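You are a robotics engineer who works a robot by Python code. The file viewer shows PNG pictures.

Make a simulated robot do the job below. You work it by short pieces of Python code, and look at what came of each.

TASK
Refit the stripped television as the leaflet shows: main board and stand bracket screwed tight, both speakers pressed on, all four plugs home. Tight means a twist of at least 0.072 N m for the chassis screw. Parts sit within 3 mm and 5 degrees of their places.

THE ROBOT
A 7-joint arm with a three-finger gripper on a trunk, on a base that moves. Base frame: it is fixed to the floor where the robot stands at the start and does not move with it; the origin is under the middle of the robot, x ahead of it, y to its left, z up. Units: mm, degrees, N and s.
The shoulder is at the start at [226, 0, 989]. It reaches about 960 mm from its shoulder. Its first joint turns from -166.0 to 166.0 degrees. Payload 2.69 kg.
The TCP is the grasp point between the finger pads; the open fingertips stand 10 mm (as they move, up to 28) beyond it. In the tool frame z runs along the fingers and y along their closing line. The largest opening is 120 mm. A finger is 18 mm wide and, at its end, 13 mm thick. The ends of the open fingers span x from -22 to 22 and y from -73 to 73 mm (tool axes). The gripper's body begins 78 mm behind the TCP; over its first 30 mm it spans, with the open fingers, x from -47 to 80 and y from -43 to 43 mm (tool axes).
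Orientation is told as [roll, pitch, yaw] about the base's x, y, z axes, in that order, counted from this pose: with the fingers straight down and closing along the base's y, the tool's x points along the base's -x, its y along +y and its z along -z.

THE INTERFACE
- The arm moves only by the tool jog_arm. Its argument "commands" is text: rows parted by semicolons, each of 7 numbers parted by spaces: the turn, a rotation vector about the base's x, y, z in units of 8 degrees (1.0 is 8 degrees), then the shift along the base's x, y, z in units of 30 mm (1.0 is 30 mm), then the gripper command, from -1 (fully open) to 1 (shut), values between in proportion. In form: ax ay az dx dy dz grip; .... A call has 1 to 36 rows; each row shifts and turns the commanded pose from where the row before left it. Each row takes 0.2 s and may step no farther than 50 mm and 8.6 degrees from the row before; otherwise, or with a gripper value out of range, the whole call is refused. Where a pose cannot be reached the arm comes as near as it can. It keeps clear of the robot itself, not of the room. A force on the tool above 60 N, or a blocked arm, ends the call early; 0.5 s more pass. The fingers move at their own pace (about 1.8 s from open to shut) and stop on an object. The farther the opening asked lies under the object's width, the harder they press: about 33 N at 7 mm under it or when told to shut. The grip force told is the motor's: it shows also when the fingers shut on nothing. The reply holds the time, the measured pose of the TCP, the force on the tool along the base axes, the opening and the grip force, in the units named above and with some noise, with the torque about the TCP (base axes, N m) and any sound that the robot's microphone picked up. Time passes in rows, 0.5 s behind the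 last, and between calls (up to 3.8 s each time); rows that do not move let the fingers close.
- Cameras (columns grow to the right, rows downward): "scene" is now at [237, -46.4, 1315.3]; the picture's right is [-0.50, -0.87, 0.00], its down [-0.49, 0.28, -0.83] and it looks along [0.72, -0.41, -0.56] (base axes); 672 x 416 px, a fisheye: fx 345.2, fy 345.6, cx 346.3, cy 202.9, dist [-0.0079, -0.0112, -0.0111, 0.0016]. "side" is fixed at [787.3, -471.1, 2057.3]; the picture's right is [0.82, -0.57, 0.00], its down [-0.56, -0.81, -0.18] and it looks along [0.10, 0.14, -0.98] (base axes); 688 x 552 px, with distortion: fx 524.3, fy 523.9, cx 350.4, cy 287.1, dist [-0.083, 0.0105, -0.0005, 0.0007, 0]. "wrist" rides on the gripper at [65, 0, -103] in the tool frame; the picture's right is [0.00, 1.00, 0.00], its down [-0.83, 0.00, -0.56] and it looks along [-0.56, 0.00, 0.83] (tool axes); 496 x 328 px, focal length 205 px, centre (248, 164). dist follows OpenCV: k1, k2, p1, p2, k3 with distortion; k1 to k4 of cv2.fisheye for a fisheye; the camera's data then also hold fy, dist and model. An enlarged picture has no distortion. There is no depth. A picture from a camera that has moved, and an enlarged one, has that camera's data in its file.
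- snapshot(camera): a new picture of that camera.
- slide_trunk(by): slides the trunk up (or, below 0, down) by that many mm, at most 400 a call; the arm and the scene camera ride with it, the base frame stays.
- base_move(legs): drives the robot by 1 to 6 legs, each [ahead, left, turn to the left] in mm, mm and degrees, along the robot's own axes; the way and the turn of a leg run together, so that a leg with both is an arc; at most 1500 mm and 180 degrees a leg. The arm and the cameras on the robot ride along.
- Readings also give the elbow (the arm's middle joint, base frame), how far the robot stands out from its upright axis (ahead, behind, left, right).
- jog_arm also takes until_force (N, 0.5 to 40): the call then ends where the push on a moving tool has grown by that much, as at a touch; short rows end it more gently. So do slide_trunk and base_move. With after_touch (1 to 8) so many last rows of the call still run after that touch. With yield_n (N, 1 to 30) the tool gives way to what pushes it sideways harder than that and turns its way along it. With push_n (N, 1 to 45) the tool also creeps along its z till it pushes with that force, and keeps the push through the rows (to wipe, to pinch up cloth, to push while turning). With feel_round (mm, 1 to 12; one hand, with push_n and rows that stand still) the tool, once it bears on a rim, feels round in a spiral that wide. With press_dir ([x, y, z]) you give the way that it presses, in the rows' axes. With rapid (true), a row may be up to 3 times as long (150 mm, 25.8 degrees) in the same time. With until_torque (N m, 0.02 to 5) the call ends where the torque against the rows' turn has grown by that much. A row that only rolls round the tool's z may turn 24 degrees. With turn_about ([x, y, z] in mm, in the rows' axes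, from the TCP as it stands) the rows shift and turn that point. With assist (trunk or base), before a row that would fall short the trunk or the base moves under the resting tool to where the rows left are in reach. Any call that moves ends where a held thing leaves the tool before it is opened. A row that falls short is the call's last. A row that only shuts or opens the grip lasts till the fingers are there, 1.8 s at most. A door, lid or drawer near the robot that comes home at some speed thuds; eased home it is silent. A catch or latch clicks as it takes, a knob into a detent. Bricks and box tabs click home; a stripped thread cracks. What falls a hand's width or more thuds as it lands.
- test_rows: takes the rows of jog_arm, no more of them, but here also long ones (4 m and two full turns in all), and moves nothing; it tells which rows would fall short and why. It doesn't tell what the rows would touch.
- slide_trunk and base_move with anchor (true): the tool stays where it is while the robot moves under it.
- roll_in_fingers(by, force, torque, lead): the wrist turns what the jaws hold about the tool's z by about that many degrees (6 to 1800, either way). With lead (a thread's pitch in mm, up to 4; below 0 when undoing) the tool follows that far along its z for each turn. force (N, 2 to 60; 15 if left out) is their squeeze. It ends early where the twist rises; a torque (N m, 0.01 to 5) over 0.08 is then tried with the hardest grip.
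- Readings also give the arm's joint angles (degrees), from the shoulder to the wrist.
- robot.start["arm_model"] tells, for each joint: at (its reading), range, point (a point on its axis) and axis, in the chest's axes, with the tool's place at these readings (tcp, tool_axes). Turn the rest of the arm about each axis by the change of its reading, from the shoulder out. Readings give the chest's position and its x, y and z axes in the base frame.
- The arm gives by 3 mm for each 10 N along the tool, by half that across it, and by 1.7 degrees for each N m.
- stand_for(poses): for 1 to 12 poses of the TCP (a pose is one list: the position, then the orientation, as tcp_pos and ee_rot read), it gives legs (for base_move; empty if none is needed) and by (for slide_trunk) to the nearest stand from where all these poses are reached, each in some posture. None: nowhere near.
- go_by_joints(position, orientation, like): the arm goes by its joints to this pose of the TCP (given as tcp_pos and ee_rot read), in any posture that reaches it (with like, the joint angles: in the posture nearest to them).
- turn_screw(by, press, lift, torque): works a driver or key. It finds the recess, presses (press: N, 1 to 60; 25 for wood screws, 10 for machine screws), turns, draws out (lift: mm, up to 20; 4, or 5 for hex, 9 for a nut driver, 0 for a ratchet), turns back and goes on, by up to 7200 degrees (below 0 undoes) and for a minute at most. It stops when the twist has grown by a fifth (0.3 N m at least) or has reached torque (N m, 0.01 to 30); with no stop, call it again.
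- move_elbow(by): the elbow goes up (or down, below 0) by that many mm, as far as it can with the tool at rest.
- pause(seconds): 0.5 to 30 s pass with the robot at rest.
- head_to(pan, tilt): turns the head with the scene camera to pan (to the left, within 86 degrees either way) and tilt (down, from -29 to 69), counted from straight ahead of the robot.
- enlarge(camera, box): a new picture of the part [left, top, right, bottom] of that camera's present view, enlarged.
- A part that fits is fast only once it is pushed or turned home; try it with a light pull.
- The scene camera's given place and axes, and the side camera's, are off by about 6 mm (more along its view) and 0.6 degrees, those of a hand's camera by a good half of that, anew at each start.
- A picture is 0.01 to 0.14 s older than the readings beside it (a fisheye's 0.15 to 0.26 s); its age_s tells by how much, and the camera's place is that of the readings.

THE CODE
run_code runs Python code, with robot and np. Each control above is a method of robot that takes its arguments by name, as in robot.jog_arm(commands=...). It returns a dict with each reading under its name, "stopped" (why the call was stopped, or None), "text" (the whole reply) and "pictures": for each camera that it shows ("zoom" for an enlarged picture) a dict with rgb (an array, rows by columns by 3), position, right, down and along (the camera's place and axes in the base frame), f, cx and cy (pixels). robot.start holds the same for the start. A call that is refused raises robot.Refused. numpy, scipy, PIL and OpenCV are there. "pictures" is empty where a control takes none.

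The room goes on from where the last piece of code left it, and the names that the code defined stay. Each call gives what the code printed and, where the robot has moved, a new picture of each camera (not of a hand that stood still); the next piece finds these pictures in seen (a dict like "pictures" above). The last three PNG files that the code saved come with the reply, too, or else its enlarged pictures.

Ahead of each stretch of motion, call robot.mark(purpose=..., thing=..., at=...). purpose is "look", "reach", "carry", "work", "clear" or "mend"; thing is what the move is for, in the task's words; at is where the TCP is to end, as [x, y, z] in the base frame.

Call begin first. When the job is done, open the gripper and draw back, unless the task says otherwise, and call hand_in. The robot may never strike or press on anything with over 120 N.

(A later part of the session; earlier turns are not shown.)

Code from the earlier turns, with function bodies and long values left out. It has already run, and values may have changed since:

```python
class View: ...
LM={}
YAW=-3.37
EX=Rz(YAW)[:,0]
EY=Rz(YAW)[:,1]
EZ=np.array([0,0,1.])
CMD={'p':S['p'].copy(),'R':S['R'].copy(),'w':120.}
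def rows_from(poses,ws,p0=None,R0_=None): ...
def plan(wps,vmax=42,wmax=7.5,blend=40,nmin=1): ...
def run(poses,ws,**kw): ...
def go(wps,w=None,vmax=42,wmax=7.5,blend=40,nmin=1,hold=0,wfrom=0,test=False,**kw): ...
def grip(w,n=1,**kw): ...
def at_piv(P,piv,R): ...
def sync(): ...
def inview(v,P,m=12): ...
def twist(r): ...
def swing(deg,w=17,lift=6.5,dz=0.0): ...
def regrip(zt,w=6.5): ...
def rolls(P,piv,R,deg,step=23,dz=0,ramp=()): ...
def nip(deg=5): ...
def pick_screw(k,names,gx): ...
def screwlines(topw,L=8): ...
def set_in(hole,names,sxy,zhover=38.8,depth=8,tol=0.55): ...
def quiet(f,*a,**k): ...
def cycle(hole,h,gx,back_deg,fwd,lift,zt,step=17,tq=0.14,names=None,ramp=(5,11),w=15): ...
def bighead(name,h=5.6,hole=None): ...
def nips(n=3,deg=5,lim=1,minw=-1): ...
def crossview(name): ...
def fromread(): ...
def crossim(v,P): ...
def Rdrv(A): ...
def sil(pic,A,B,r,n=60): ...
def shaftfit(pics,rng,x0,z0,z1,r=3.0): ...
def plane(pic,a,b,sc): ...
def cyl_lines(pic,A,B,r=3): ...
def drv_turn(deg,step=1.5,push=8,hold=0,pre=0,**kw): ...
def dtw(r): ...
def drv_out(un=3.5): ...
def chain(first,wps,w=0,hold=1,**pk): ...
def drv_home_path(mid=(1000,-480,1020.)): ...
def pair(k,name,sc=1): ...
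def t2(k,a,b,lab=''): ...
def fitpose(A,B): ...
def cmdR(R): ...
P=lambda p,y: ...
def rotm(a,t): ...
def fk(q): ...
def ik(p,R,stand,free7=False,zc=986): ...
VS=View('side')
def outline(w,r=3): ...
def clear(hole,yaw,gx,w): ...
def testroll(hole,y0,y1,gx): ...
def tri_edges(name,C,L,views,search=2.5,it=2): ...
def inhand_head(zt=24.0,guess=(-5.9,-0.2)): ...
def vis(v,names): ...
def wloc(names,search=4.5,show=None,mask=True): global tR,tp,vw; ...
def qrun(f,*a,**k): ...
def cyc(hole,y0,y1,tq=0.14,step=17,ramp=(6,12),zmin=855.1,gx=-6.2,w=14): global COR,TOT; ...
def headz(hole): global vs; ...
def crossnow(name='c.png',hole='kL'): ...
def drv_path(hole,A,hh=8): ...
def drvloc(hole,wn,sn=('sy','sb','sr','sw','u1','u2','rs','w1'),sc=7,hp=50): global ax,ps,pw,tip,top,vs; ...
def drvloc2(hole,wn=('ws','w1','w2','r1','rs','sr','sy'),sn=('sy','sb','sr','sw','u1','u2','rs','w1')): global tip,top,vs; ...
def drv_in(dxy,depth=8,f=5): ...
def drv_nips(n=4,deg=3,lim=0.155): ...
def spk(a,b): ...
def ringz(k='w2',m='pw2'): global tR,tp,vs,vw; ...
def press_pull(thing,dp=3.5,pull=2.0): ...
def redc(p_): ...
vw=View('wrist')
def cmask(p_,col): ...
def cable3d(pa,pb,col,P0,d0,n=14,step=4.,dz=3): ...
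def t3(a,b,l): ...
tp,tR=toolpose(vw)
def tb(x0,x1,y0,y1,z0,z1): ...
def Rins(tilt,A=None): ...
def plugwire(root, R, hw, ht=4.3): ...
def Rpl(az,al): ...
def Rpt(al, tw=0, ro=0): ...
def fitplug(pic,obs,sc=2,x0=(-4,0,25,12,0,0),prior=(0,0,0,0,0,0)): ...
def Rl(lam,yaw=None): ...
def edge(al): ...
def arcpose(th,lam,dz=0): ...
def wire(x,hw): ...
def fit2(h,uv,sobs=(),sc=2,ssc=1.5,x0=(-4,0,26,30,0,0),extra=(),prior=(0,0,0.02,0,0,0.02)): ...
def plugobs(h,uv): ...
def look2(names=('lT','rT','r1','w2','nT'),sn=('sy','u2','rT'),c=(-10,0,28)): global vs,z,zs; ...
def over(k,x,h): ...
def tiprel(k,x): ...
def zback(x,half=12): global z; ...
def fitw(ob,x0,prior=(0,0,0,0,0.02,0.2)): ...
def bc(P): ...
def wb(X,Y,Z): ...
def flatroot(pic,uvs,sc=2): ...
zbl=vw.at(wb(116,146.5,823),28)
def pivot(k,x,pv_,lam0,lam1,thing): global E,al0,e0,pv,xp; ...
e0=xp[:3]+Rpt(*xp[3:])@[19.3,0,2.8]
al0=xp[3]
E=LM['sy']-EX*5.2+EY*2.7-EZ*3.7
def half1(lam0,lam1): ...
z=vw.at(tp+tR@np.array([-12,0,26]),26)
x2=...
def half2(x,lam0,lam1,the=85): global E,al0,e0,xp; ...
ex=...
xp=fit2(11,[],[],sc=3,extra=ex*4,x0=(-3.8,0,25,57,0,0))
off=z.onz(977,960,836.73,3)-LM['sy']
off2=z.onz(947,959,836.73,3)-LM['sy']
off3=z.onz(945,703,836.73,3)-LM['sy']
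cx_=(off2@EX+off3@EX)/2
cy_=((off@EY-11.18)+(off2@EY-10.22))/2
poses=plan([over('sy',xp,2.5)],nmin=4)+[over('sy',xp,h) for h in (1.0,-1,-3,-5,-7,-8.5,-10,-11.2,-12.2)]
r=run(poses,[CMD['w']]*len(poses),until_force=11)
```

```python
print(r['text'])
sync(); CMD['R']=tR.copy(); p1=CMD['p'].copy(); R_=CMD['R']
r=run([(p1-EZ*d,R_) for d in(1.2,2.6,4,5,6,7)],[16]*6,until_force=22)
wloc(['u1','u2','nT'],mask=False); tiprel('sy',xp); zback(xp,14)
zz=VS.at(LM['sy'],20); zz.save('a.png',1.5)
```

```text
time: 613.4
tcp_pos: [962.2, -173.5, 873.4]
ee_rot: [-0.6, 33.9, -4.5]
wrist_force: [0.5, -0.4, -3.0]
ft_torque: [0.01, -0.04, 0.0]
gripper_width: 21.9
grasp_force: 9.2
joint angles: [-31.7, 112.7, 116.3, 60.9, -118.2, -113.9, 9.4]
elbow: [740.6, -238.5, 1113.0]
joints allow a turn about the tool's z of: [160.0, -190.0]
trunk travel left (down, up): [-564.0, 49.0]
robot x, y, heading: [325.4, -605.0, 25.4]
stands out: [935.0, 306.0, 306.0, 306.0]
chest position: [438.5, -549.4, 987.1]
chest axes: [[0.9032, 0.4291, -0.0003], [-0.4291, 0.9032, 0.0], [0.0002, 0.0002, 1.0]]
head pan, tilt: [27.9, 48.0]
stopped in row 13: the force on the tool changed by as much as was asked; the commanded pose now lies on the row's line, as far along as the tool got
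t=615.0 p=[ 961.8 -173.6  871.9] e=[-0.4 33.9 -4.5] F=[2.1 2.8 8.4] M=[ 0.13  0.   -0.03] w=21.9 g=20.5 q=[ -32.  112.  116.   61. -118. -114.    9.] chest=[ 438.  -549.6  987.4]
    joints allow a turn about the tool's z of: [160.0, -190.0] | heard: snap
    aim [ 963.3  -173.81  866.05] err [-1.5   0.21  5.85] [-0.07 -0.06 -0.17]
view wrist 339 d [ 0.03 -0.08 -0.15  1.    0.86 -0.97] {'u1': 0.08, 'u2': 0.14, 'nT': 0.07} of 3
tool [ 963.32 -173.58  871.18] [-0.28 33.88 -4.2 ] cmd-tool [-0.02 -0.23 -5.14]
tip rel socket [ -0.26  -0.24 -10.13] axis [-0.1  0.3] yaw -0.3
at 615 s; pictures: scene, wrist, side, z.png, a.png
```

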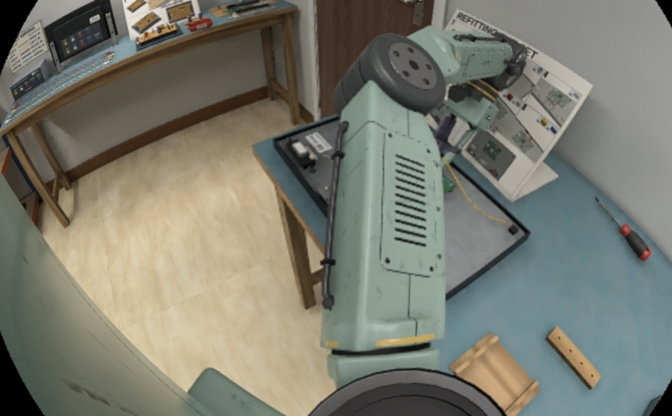

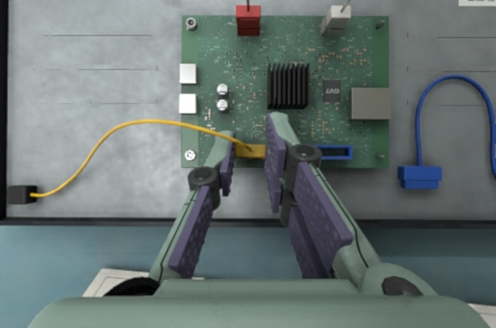

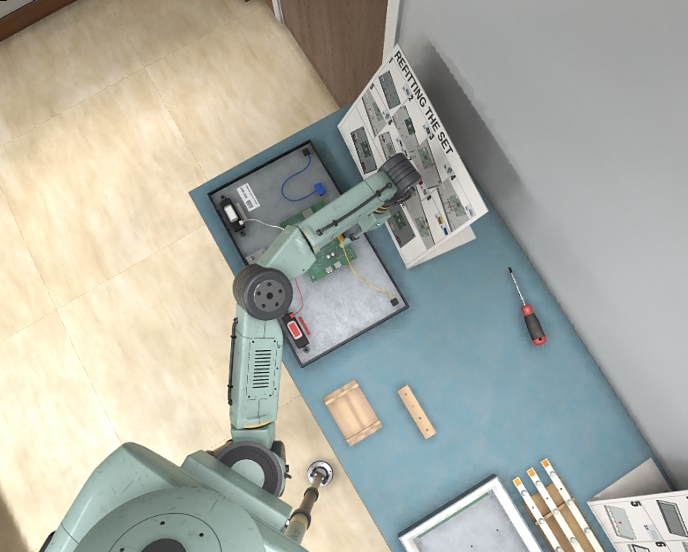

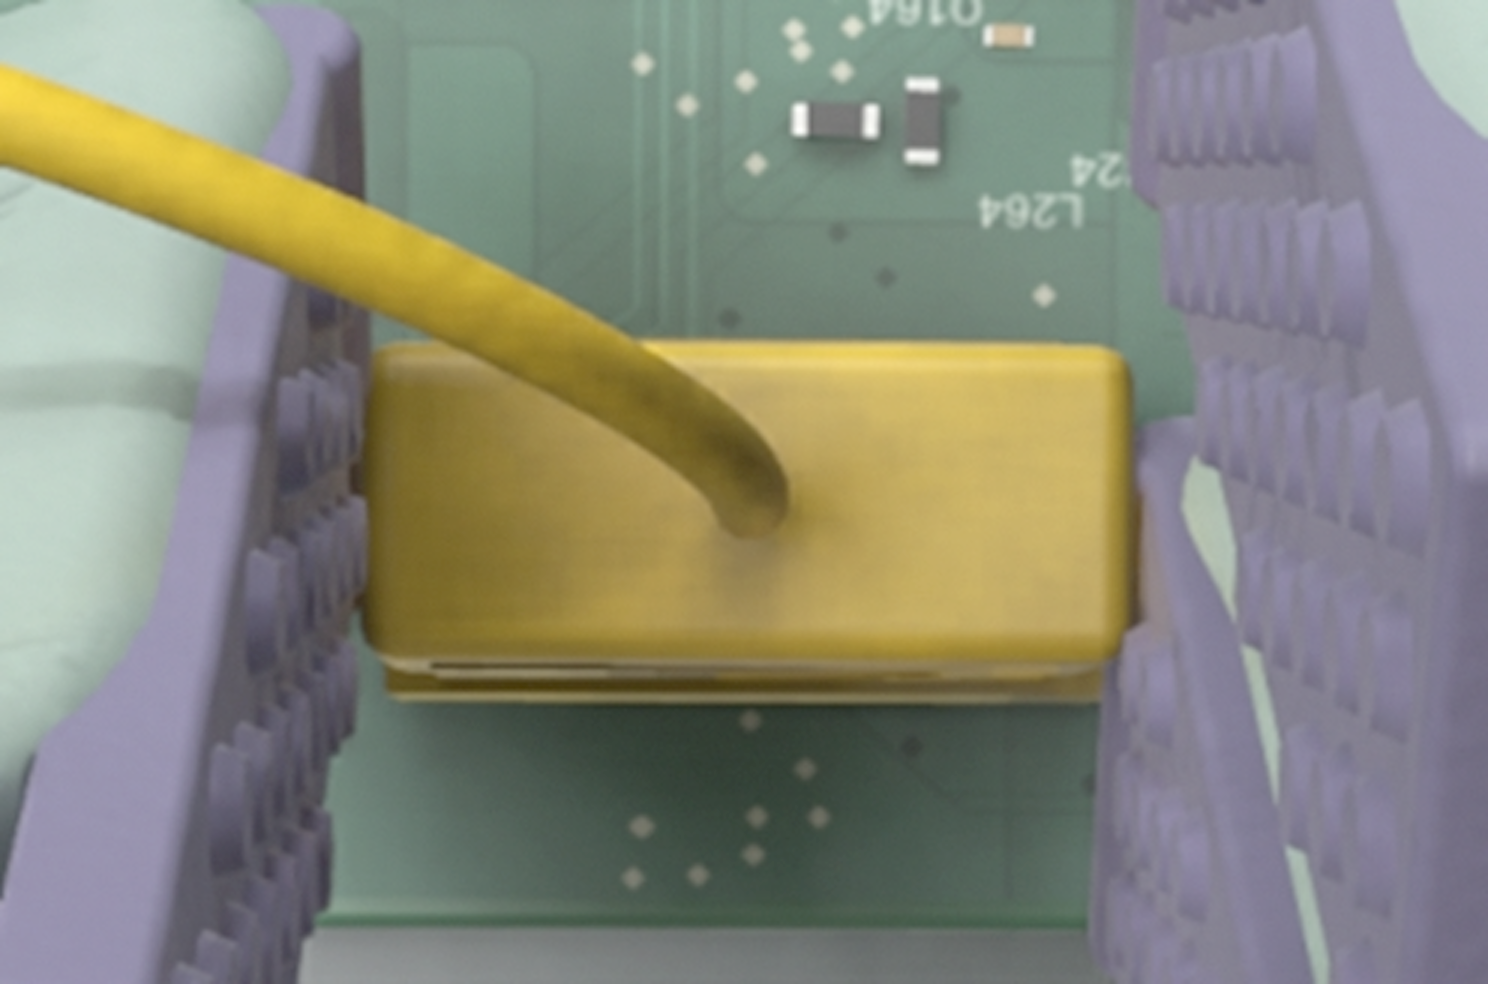

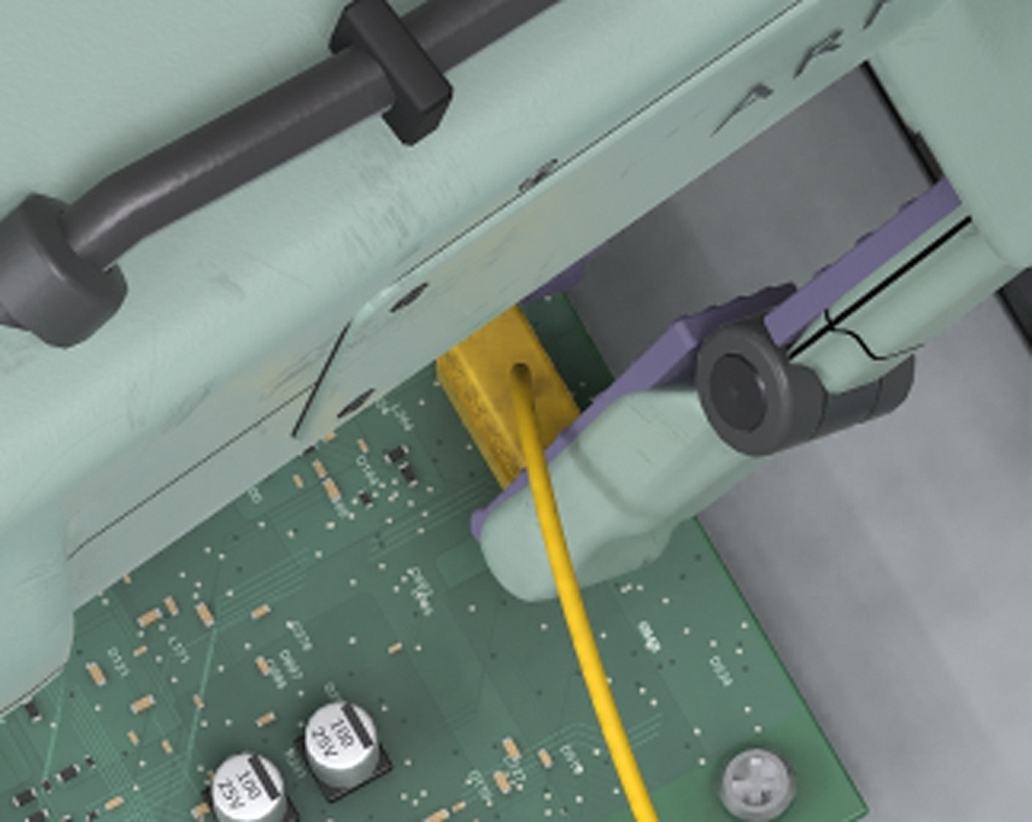

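```python
robot.mark(purpose='work',thing='yellow plug, try with a light pull',at=[float(x) for x in CMD['p']+EZ*5.4])
p1=CMD['p'].copy(); R_=CMD['R']
r=run([(p1+EZ*d,R_) for d in(2,3.6,4.6,5.4,5.4,5.4)],[CMD['w']]*6,until_force=13)
wloc(['u1','u2','nT'],mask=False); tiprel('sy',xp)
Pb,azb=flatroot(zbl,[(328,267),(693,269),(331,403),(697,407)])
sv=dict(CMD); sync(); CMD['R']=tR.copy()
Rg=Rl(-1.5,YAW); tgb=at_piv(Pb+EZ*15,[-3.2,-2.0,26.2],Rg)
up=(CMD['p']-CMD['R'][:,2]*42+EX*3,CMD['R']); mid=(tgb[0]+EZ*28,Rg)
eb=np.array([-22.6,0,24])
for lam in(37,36,35,34):
    Eb=LM['sb']-EX*5.2+EY*2.7-EZ*3.7
    print(lam,end=' '); go([up,mid,tgb,(tgb[0]+EZ*25,Rg),at_piv(Eb-EX*6+EZ*12,eb,Rl(lam)),at_piv(Eb+EX*3,eb,Rl(lam)),at_piv(LM['sb']+EY*3+EZ*24,[-3,0,25],Rl(lam-2))],test=True,blend=8)
CMD.update(sv)
```

```text
t=616.4 p=[ 961.9 -173.4  871.9] e=[-0.8 33.8 -4.6] F=[-1.   3.3 -1.6] M=[ 0.17  0.01 -0.06] w=21.9 g=19.8 q=[ -32.  112.  116.   61. -118. -114.    9.] chest=[ 438.4 -549.2  987.2]
    mean force: [-0.56, 3.48, -2.06] | joints allow a turn about the tool's z of: [160.0, -190.0]
    aim [ 963.3  -173.81  871.45] err [-1.4   0.41  0.45] [-0.41 -0.14 -0.05]
view wrist 340 d [-0.   -0.09 -0.03  1.17 -0.13 -0.55] {'u1': 0.1, 'u2': 0.17, 'nT': 0.08} of 3
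tool [ 963.33 -173.42  871.61] [-0.52 33.79 -4.33] cmd-tool [-0.04 -0.39 -0.16]
tip rel socket [-0.19 -0.24 -9.73] axis [-0.1  0.1] yaw -0.2
[110.3 147.1 818.9] -4.951342855151282 11.741208664166699 31.22165822770155 [-29.83 145.29  42.14]
37 16 every row is in reach
36 15 every row is in reach
35 15 every row is in reach
34 15 every row is in reach
at 616 s; pictures: scene, wrist, side, 2983_zoom.png, 2984_zoom.png, 2985_zoom.png
```

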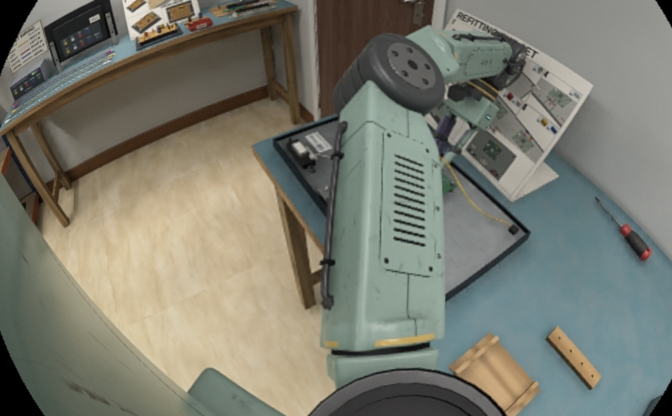

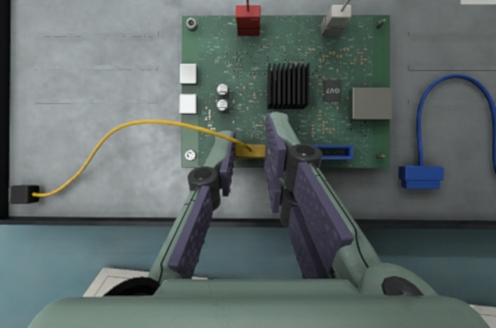

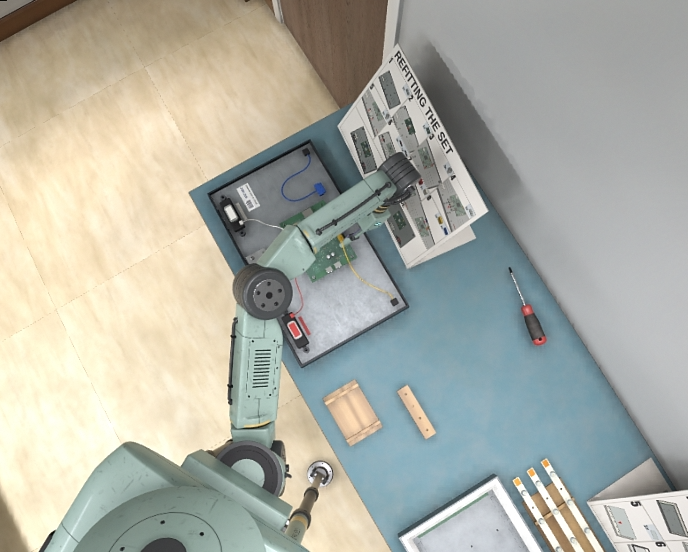

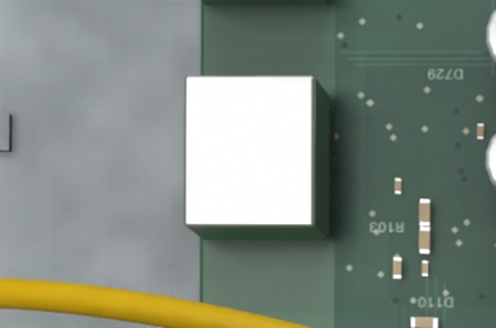

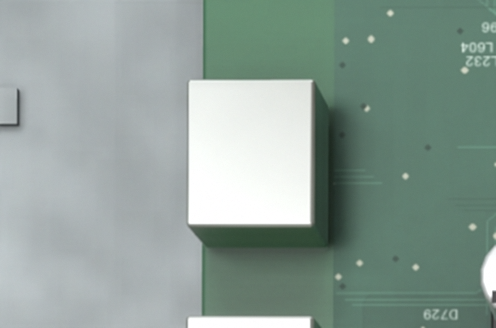

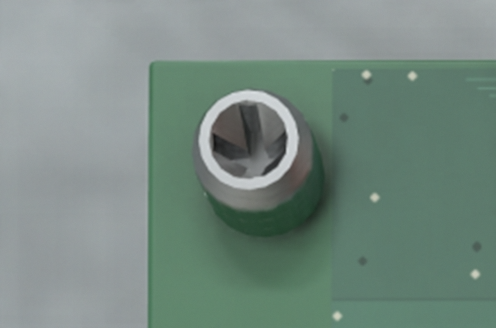

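```python
sync(); CMD['R']=tR.copy()
robot.mark(purpose='clear',thing='yellow plug',at=[float(x) for x in up[0]])
r=grip(27)
robot.mark(purpose='reach',thing='blue plug',at=[float(x) for x in tgb[0]-EZ*15])
r=go([up,mid,tgb],w=39,wfrom=5,blend=14,vmax=28,hold=2)
wloc(['sb','c1','c2','u1'],mask=False)
z=vw.at(Pb+EX*4-EY*8,40); z.save('z.png',2)
vs=View('scene'); zs=vs.at(LM['sy']+[-20,0,5],12); zs.save('zs.png',1.5)
```

```text
t=617.4 p=[ 962.  -173.6  872. ] e=[-0.6 33.9 -4.5] F=[0.5 0.7 0.1] M=[ 0.01 -0.02 -0.02] w=27.3 g=0.1 q=[ -32.  112.  116.   61. -118. -114.    9.] chest=[ 438.3 -549.5  987.3]
    mean force: [0.07, 0.3, -0.24] | joints allow a turn about the tool's z of: [160.0, -190.0]
    aim [ 963.33 -173.42  871.61] err [-1.33 -0.18  0.39] [-0.06  0.11 -0.13]
t=619.9 p=[970.1 -27.5 861.7] e=[-0.2 -1.6 -5. ] F=[ 0.  -0.2  0.4] M=[-0.02 -0.02  0.04] w=39.1 g=0.0 q=[ -52.  109.  104.   61. -114.  -86.   25.] chest=[ 438.3 -549.5  987.3]
    mean force: [-0.05, -0.39, 0.15] | joints allow a turn about the tool's z of: [150.0, -200.0]
    aim [971.16 -26.68 860.01] err [-1.06 -0.82  1.69] [-0.21 -0.08 -0.5 ]
view wrist 341 d [-0.   -0.01  0.09  0.31 -0.06  0.19] {'sb': 0.0} of 1
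tool [969.69 -27.43 861.16] [-0.13 -1.53 -4.6 ] cmd-tool [ 1.46  0.75 -1.15]
at 620 s; pictures: scene, wrist, side, z.png, zs.png
```

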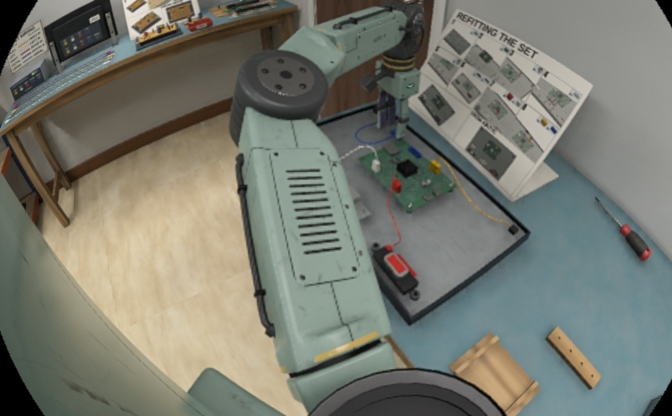

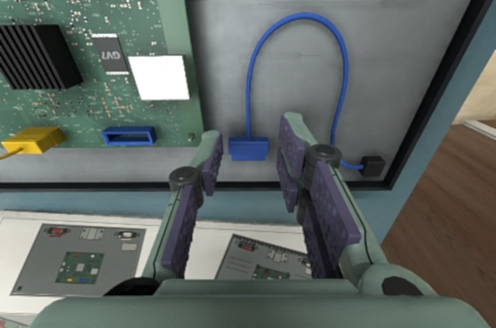

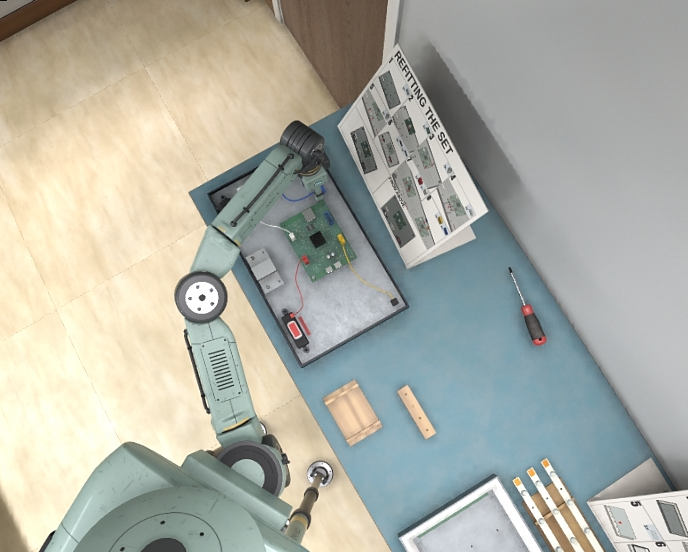

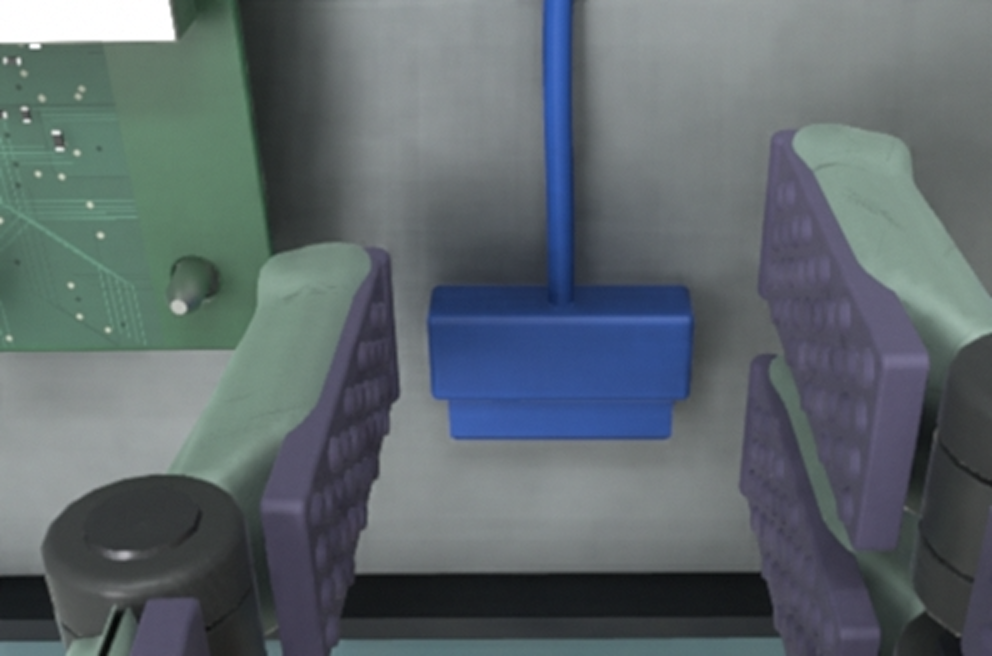

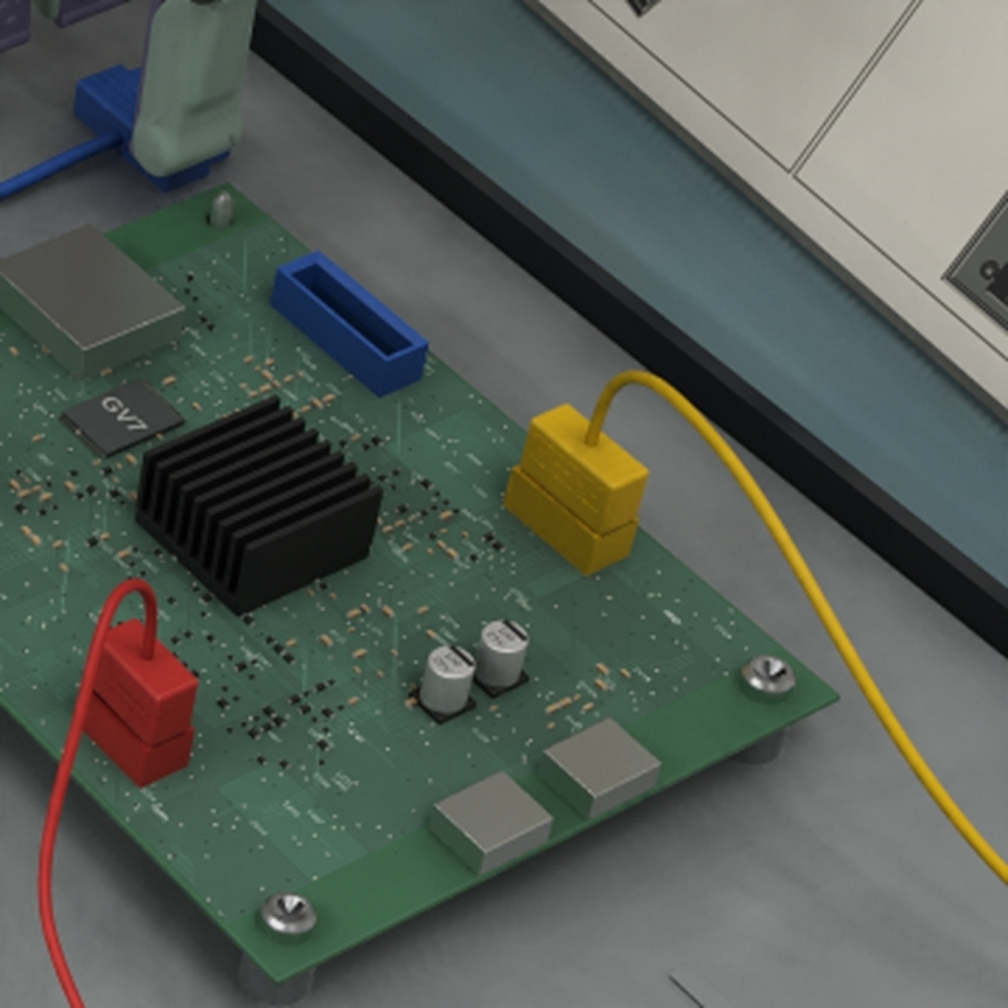

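```python
Pb,azb=flatroot(z,[(427,320),(694,320),(432,399),(690,399)])
print('pad',bc(z.onz(391,258,833,2)),bc(z.onz(399,390,833,2)),'back',bc(z.onz(257,290,838,2)),'board',bc(z.onz(262,190,827.6,2)))
fw=vw.full()
pl=np.array([fw.onz(*uv,816) for uv in[(248,139),(247,100),(249,70),(256,48),(268,31),(285,19),(303,15),(320,18),(334,29),(343,45),(346,65),(344,90),(337,115),(332,135),(334,152),(342,163),(352,167),(362,167)]])
print('lead',np.linalg.norm(np.diff(pl,axis=0),axis=1).sum(),'exit',bc(fw.onz(362,167,819)))
sync(); CMD['R']=tR.copy()
Rg=Rl(-1.5,-4.7); tg=at_piv(Pb,[-3.4,-1.8,26.4],Rg)
print(bc(tg[0]+Rg@[0,-19.55,28]),bc(tg[0]+Rg@[0,-32.6,28]))
r=go([(tg[0]+EZ*10,Rg),tg],blend=3,nmin=5,until_force=4.5)
wloc(['sb'],mask=False)
z=vw.at(tp+tR@np.array([-8,-3,25]),36); z.save('z.png',2); print(tR.T@(Pb-tp))
```

```text
[110.2 146.7 818.9] -4.765391265957689 11.027445132384544 31.53338713213218 [-4.13 -1.45 42.39]
pad [ 97.4 128.8 833. ] [113.9 128.4 833. ] back [ 98.5 115.3 838. ] board [ 91.9 114.8 827.6]
lead 242.13610244788313 exit [137.3 243.8 819. ]
[106.8 129.  817.2] [106.8 115.9 817.2]
t=621.2 p=[971.3 -27.2 845.4] e=[-0.2 -1.6 -5. ] F=[ 0.4 -0.1 -0.4] M=[-0.02  0.   -0.04] w=39.1 g=0.2 q=[ -52.  108.  104.   61. -113.  -85.   24.] chest=[ 438.3 -549.5  987.3]
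    joints allow a turn about the tool's z of: [150.0, -210.0]
    aim [970.88 -27.27 845.2 ] err [0.42 0.07 0.2 ] [-0.21 -0.08 -0.31]
view wrist 343 d [-0.02 -0.01 -0.08  0.12 -0.57  0.52] {'sb': 0.0} of 1
tool [972.39 -27.64 845.27] [-0.16 -1.59 -4.82] cmd-tool [-1.51  0.37 -0.06]
[-1.83 -1.48 26.43]
at 621 s; pictures: scene, wrist, side, z.png
```

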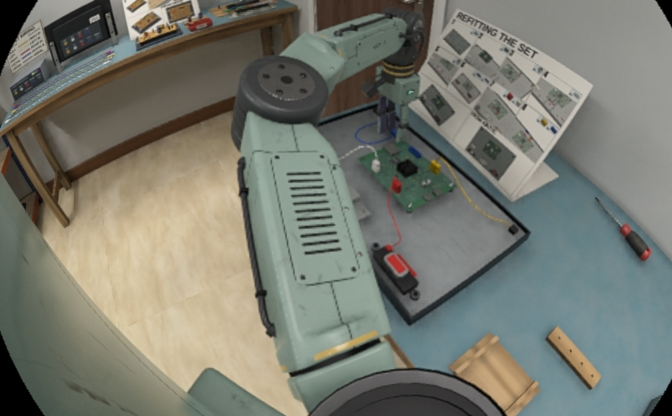

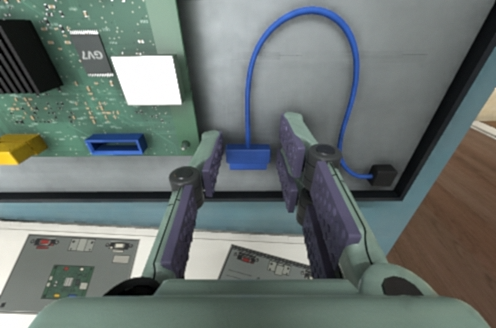

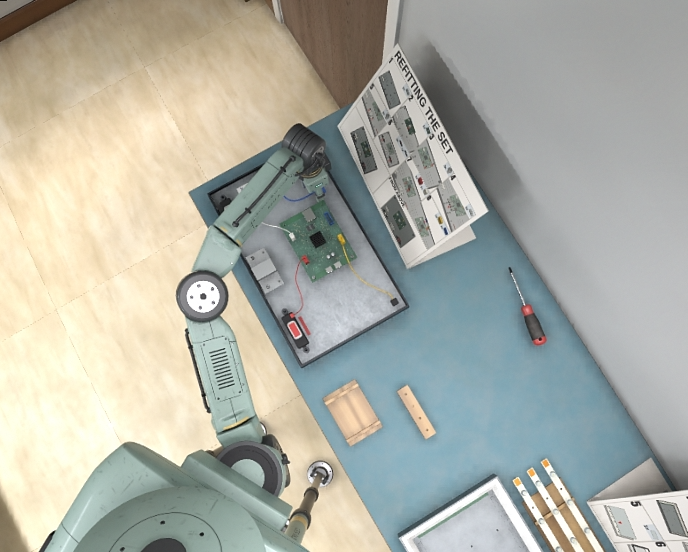

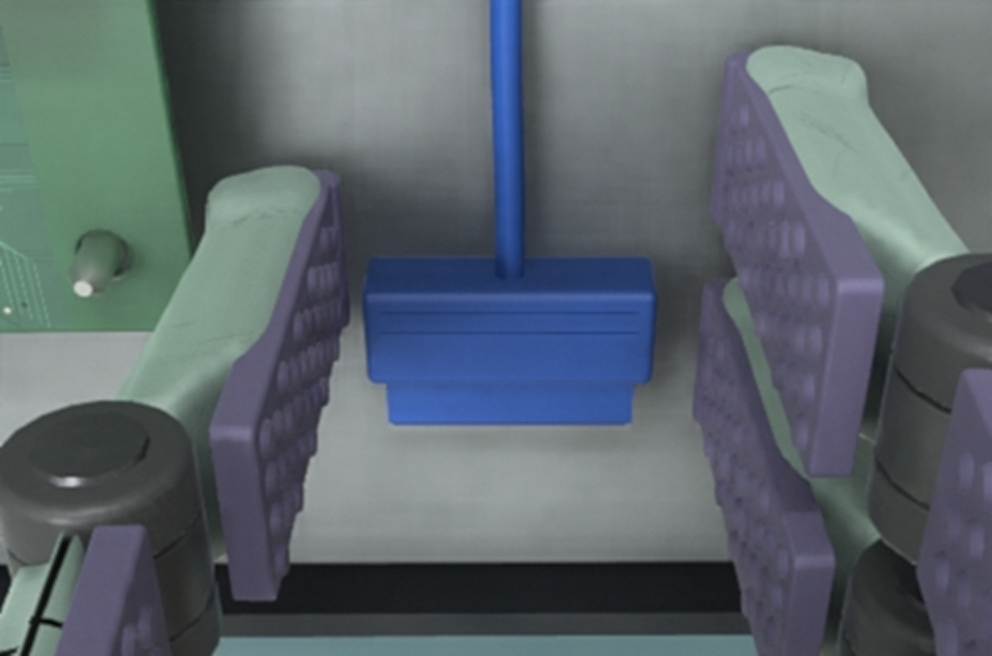

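```python
Pb,azb=flatroot(z,[(363,294),(657,294),(369,382),(652,382)])
sync(); CMD['R']=tR.copy()
tg=at_piv(Pb,[-3.5,-1.2,26.3],Rg)
r=run([tg]*3,[39,39,29.2])
wloc(['sb'],mask=False)
z=vw.at(tp+tR@np.array([-8,0,25]),34); z.save('z.png',2)
sync(); CMD['R']=tR.copy()
xp=np.array([-3.5,0,26.3,1.6,0,0]); e0=xp[:3]+Rpt(*xp[3:])@[19.3,0,2.8]
E=LM['sb']-EX*5.2+EY*2.7-EZ*3.7
pre=at_piv(E-EX*4+EZ*5.5,e0,Rl(36))
mid=at_piv(E-EX*4+EY*12+EZ*15,e0,Rl(33))
wps=[(CMD['p']+EZ*36,CMD['R']),mid,pre]
go(wps,vmax=20,wmax=6,blend=14,test=True)
```

```text
[110.  146.5 818.9] -4.9600500032846355 11.367605288171678 31.186850270335487 [-1.65 -1.7  26.43]
t=622.8 p=[970.7 -27.5 844.5] e=[-0.2 -1.6 -5. ] F=[ 0.1  0.  -0.8] M=[-0.01 -0.02  0.01] w=32.2 g=9.9 q=[ -52.  108.  104.   62. -113.  -85.   24.] chest=[ 438.3 -549.5  987.3]
    mean force: [-0.13, -0.11, 0.1] | joints allow a turn about the tool's z of: [150.0, -200.0]
    aim [970.54 -28.07 845.1 ] err [ 0.16  0.57 -0.6 ] [-0.21 -0.08 -0.31]
view wrist 344 d [-0.02  0.   -0.21 -0.23 -0.61  0.37] {'sb': 0.0} of 1
tool [970.42 -27.51 845.33] [-0.06 -1.52 -4.9 ] cmd-tool [ 0.12 -0.56 -0.23]
11 every row is in reach
at 623 s; pictures: scene, wrist, side, z.png
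```

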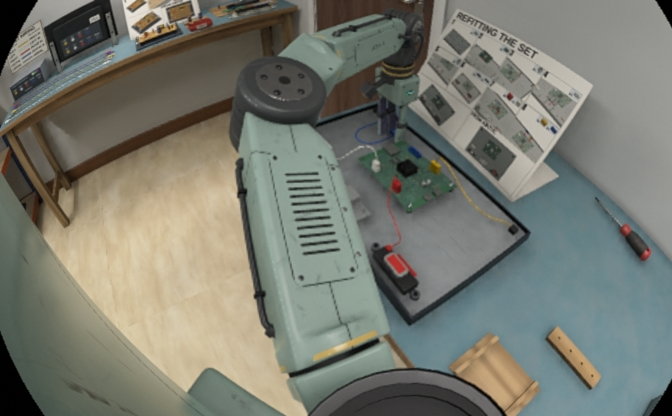

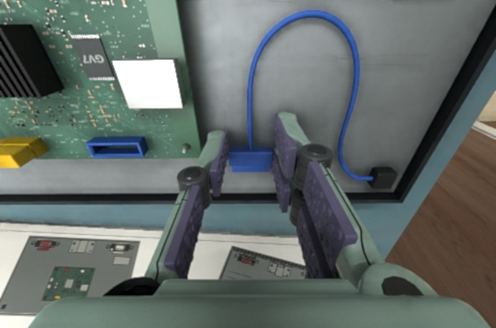

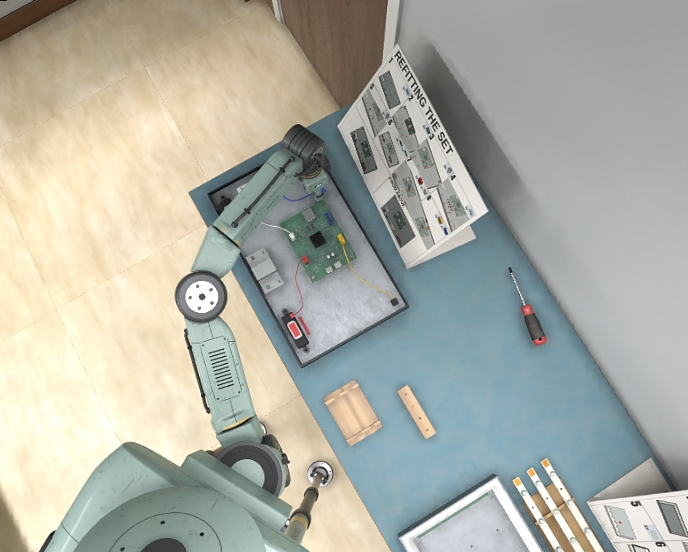

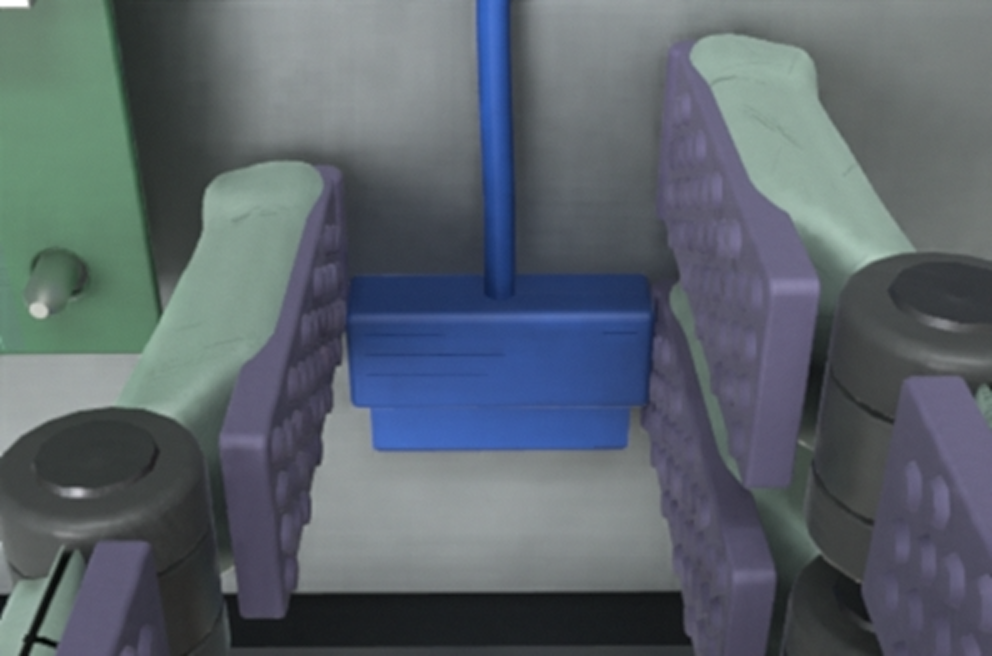

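```python
Pb2,_=flatroot(z,[(346,315),(655,316),(352,407),(648,407)]); qb=tR.T@(Pb2-tp)
robot.mark(purpose='carry',thing='blue plug',at=[float(x) for x in pre[0]])
r=go(wps,vmax=20,wmax=6,blend=14,hold=2)
wloc(['sb','u2','nT','c2'],mask=False)
xp=np.r_[qb,1.6,0,0]; e0=xp[:3]+Rpt(*xp[3:])@[19.3,0,2.8]; print('edge',bc(tp+tR@e0),bc(LM['sb']))
z=vw.at(tp+tR@np.array([-14,0,25]),32); z.save('z.png',2,pts=[tp+tR@e0])
```

```text
[110.4 148.2 818.9] -5.210292264794418 11.43814002825414 31.372274577012735 [-4.04  0.06 26.55]
t=625.6 p=[ 944.6 -106.5  871.2] e=[ 0.2 36.4 -4.4] F=[-0.3 -0.2 -0.6] M=[ 0.   -0.01 -0.01] w=32.2 g=9.6 q=[ -31.  111.  122.   51. -114. -115.   21.] chest=[ 438.3 -549.5  987.3]
    mean force: [-0.15, -0.06, -0.35] | joints allow a turn about the tool's z of: [150.0, -200.0]
    aim [ 944.56 -106.98  871.42] err [ 0.04  0.48 -0.22] [ 0.19  0.39 -0.02]
view wrist 345 d [ 0.01 -0.18 -0.21  1.72  1.08  0.45] {'sb': 0.06, 'u2': 0.19, 'nT': 0.17} of 4
tool [ 945.43 -106.34  871.45] [ 0.37 36.24 -4.24] cmd-tool [-0.87 -0.64 -0.04]
edge [ 91.5  67.9 838. ] [ 99.7  64.3 836.7]
at 626 s; pictures: scene, wrist, side, z.png
```

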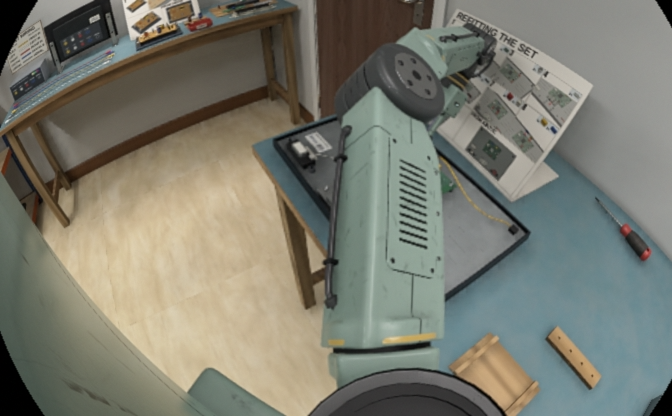

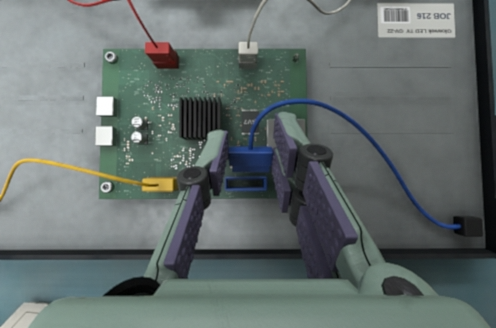

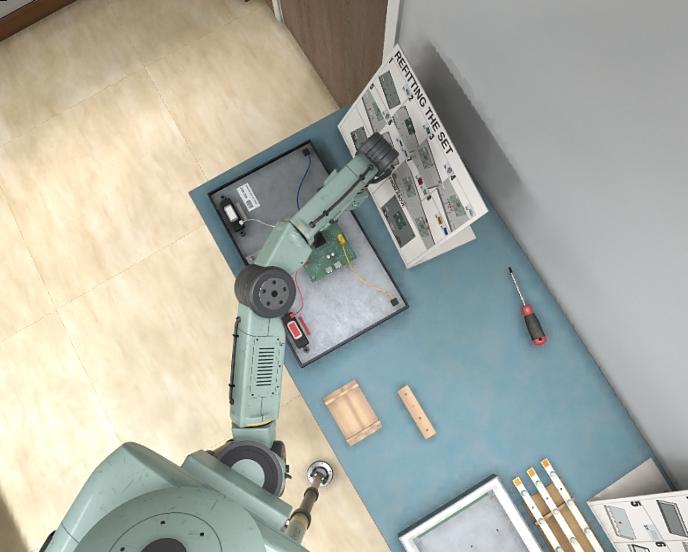

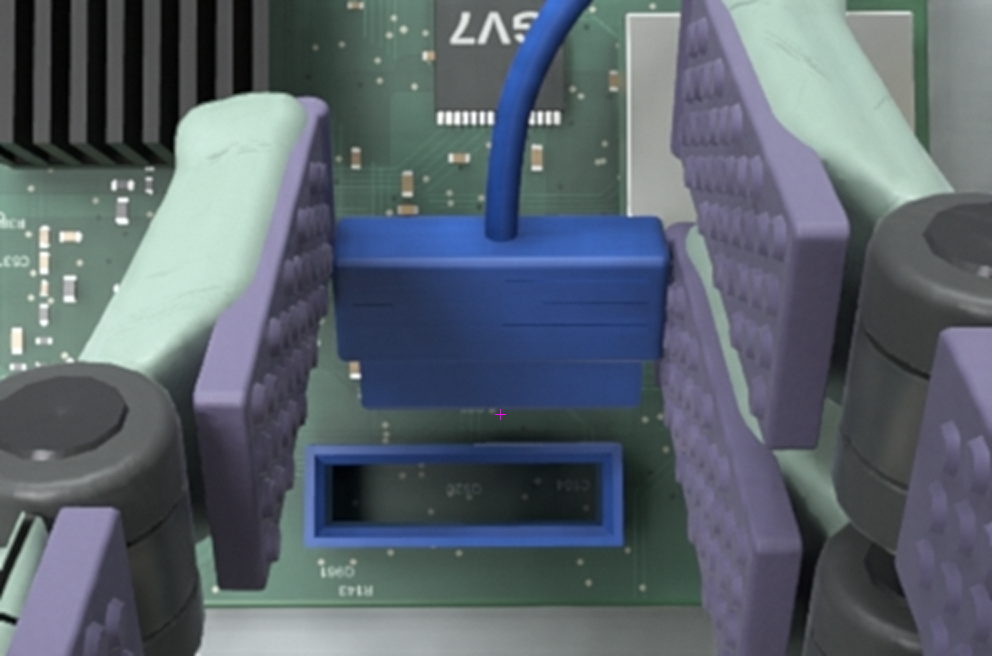

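```python
pv=np.array([-5.7,0,25.3]); al0=xp[3]
sync(); CMD['R']=tR.copy()
E=LM['sb']-EX*5.0+EY*2.7-EZ*3.6
poses=half1(36,35.5); poses=[(poses[0][0]-EX*0.8+EZ*2,poses[0][1])]+poses
robot.mark(purpose='work',thing='blue plug, turn it nose down against its socket',at=[float(x) for x in arcpose(90,34)[0]])
r=run(poses,[CMD['w']]*len(poses),until_force=11.5)
wloc(['u1','u2','nT'],mask=False)
z=vw.at(tp+tR@np.array([-12,0,26]),30); z.save('z.png',2)
```

```text
t=627.9 p=[ 951.8 -106.8  871. ] e=[ 0.  36.2 -4.4] F=[-5.2 -0.1 -0.5] M=[0.01 0.2  0.08] w=32.2 g=9.7 q=[ -30.  110.  121.   48. -113. -116.   21.] chest=[ 438.  -549.5  987.3]
    joints allow a turn about the tool's z of: [150.0, -200.0]
    aim [ 955.45 -107.89  870.59] err [-3.65  1.09  0.41] [0.05 0.7  0.1 ]
view wrist 346 d [-0.02 -0.11 -0.13  0.71 -0.99 -0.72] {'u1': 0.08, 'u2': 0.16, 'nT': 0.1} of 3
tool [ 952.31 -108.27  869.47] [ 0.11 36.18 -4.19] cmd-tool [3.14 0.39 1.12]
at 628 s; pictures: scene, wrist, side, z.png
```

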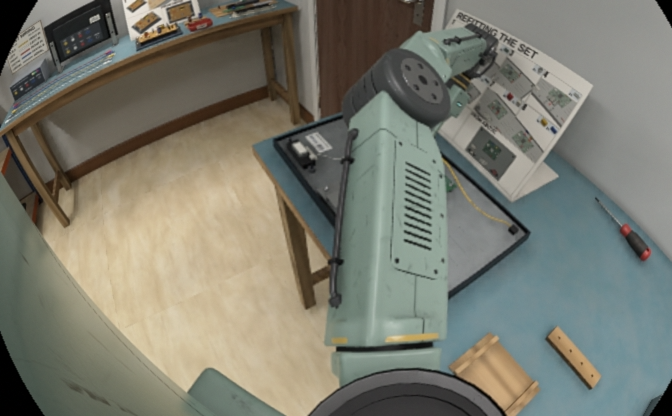

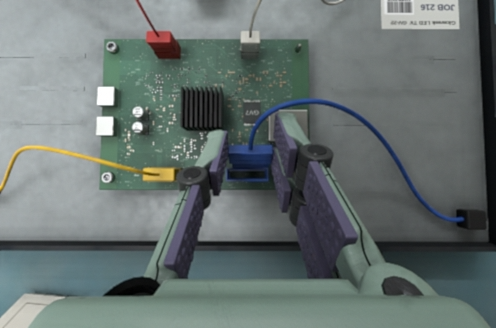

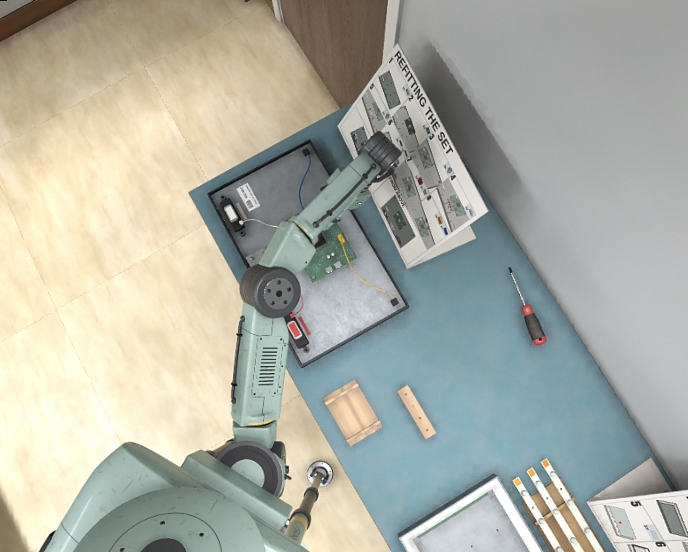

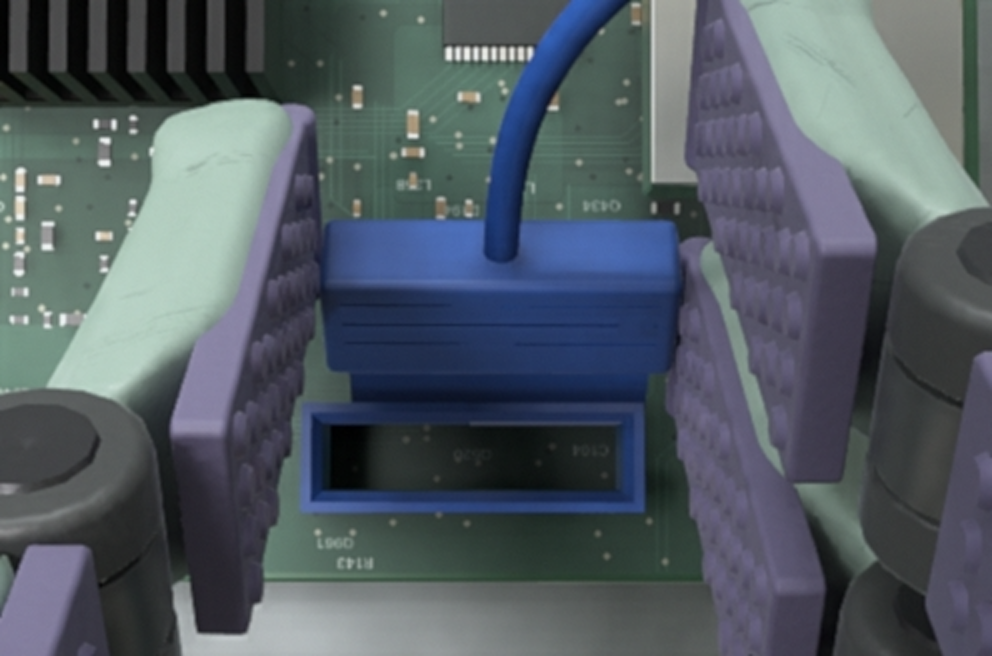

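```python
x2=fit2(15.9,[(321,287),(681,287),(325,221),(678,220),(328,372),(673,372),None,None],x0=(-4.1,0,26.4,20,0,0),prior=(0,0,0.3,0,0,0.1))
poses=half2(x2,35.5,34,84.5)
t=robot.test_rows(commands=rows_from(poses,[CMD['w']]*len(poses)))['text']; print(t)
if 'every row' in t: r=run(poses,[CMD['w']]*len(poses))
wloc(['u1','u2','nT'],mask=False)
zback(np.array([-4.5,0,26]),16)
```

```text
plug root [-4.2   0.09 27.04] al,tw,ro [17.73 -0.02 -0.39] rms 0.28 edge [ 953.95 -108.21  830.77]
edge z 831.2159286455758
every row is in reach
t=630.5 p=[ 959.8 -109.8  883.2] e=[-0.1 34.1 -4.7] F=[ 0.7 -0.1 -0.5] M=[-0.01  0.03 -0.03] w=32.2 g=9.6 q=[ -29.  111.  123.   47. -115. -115.   23.] chest=[ 438.4 -549.4  987.2]
    joints allow a turn about the tool's z of: [150.0, -200.0]
    aim [ 961.42 -108.36  883.35] err [-1.62 -1.44 -0.15] [-0.07  0.11 -0.14]
view wrist 347 d [-0.02 -0.05 -0.14  0.37 -0.24  0.11] {'u1': 0.09, 'u2': 0.16, 'nT': 0.07} of 3
tool [ 961.26 -109.86  883.28] [ 0.16 34.02 -4.51] cmd-tool [0.15 1.51 0.07]
at 630 s; pictures: scene, wrist, side, z.png
```

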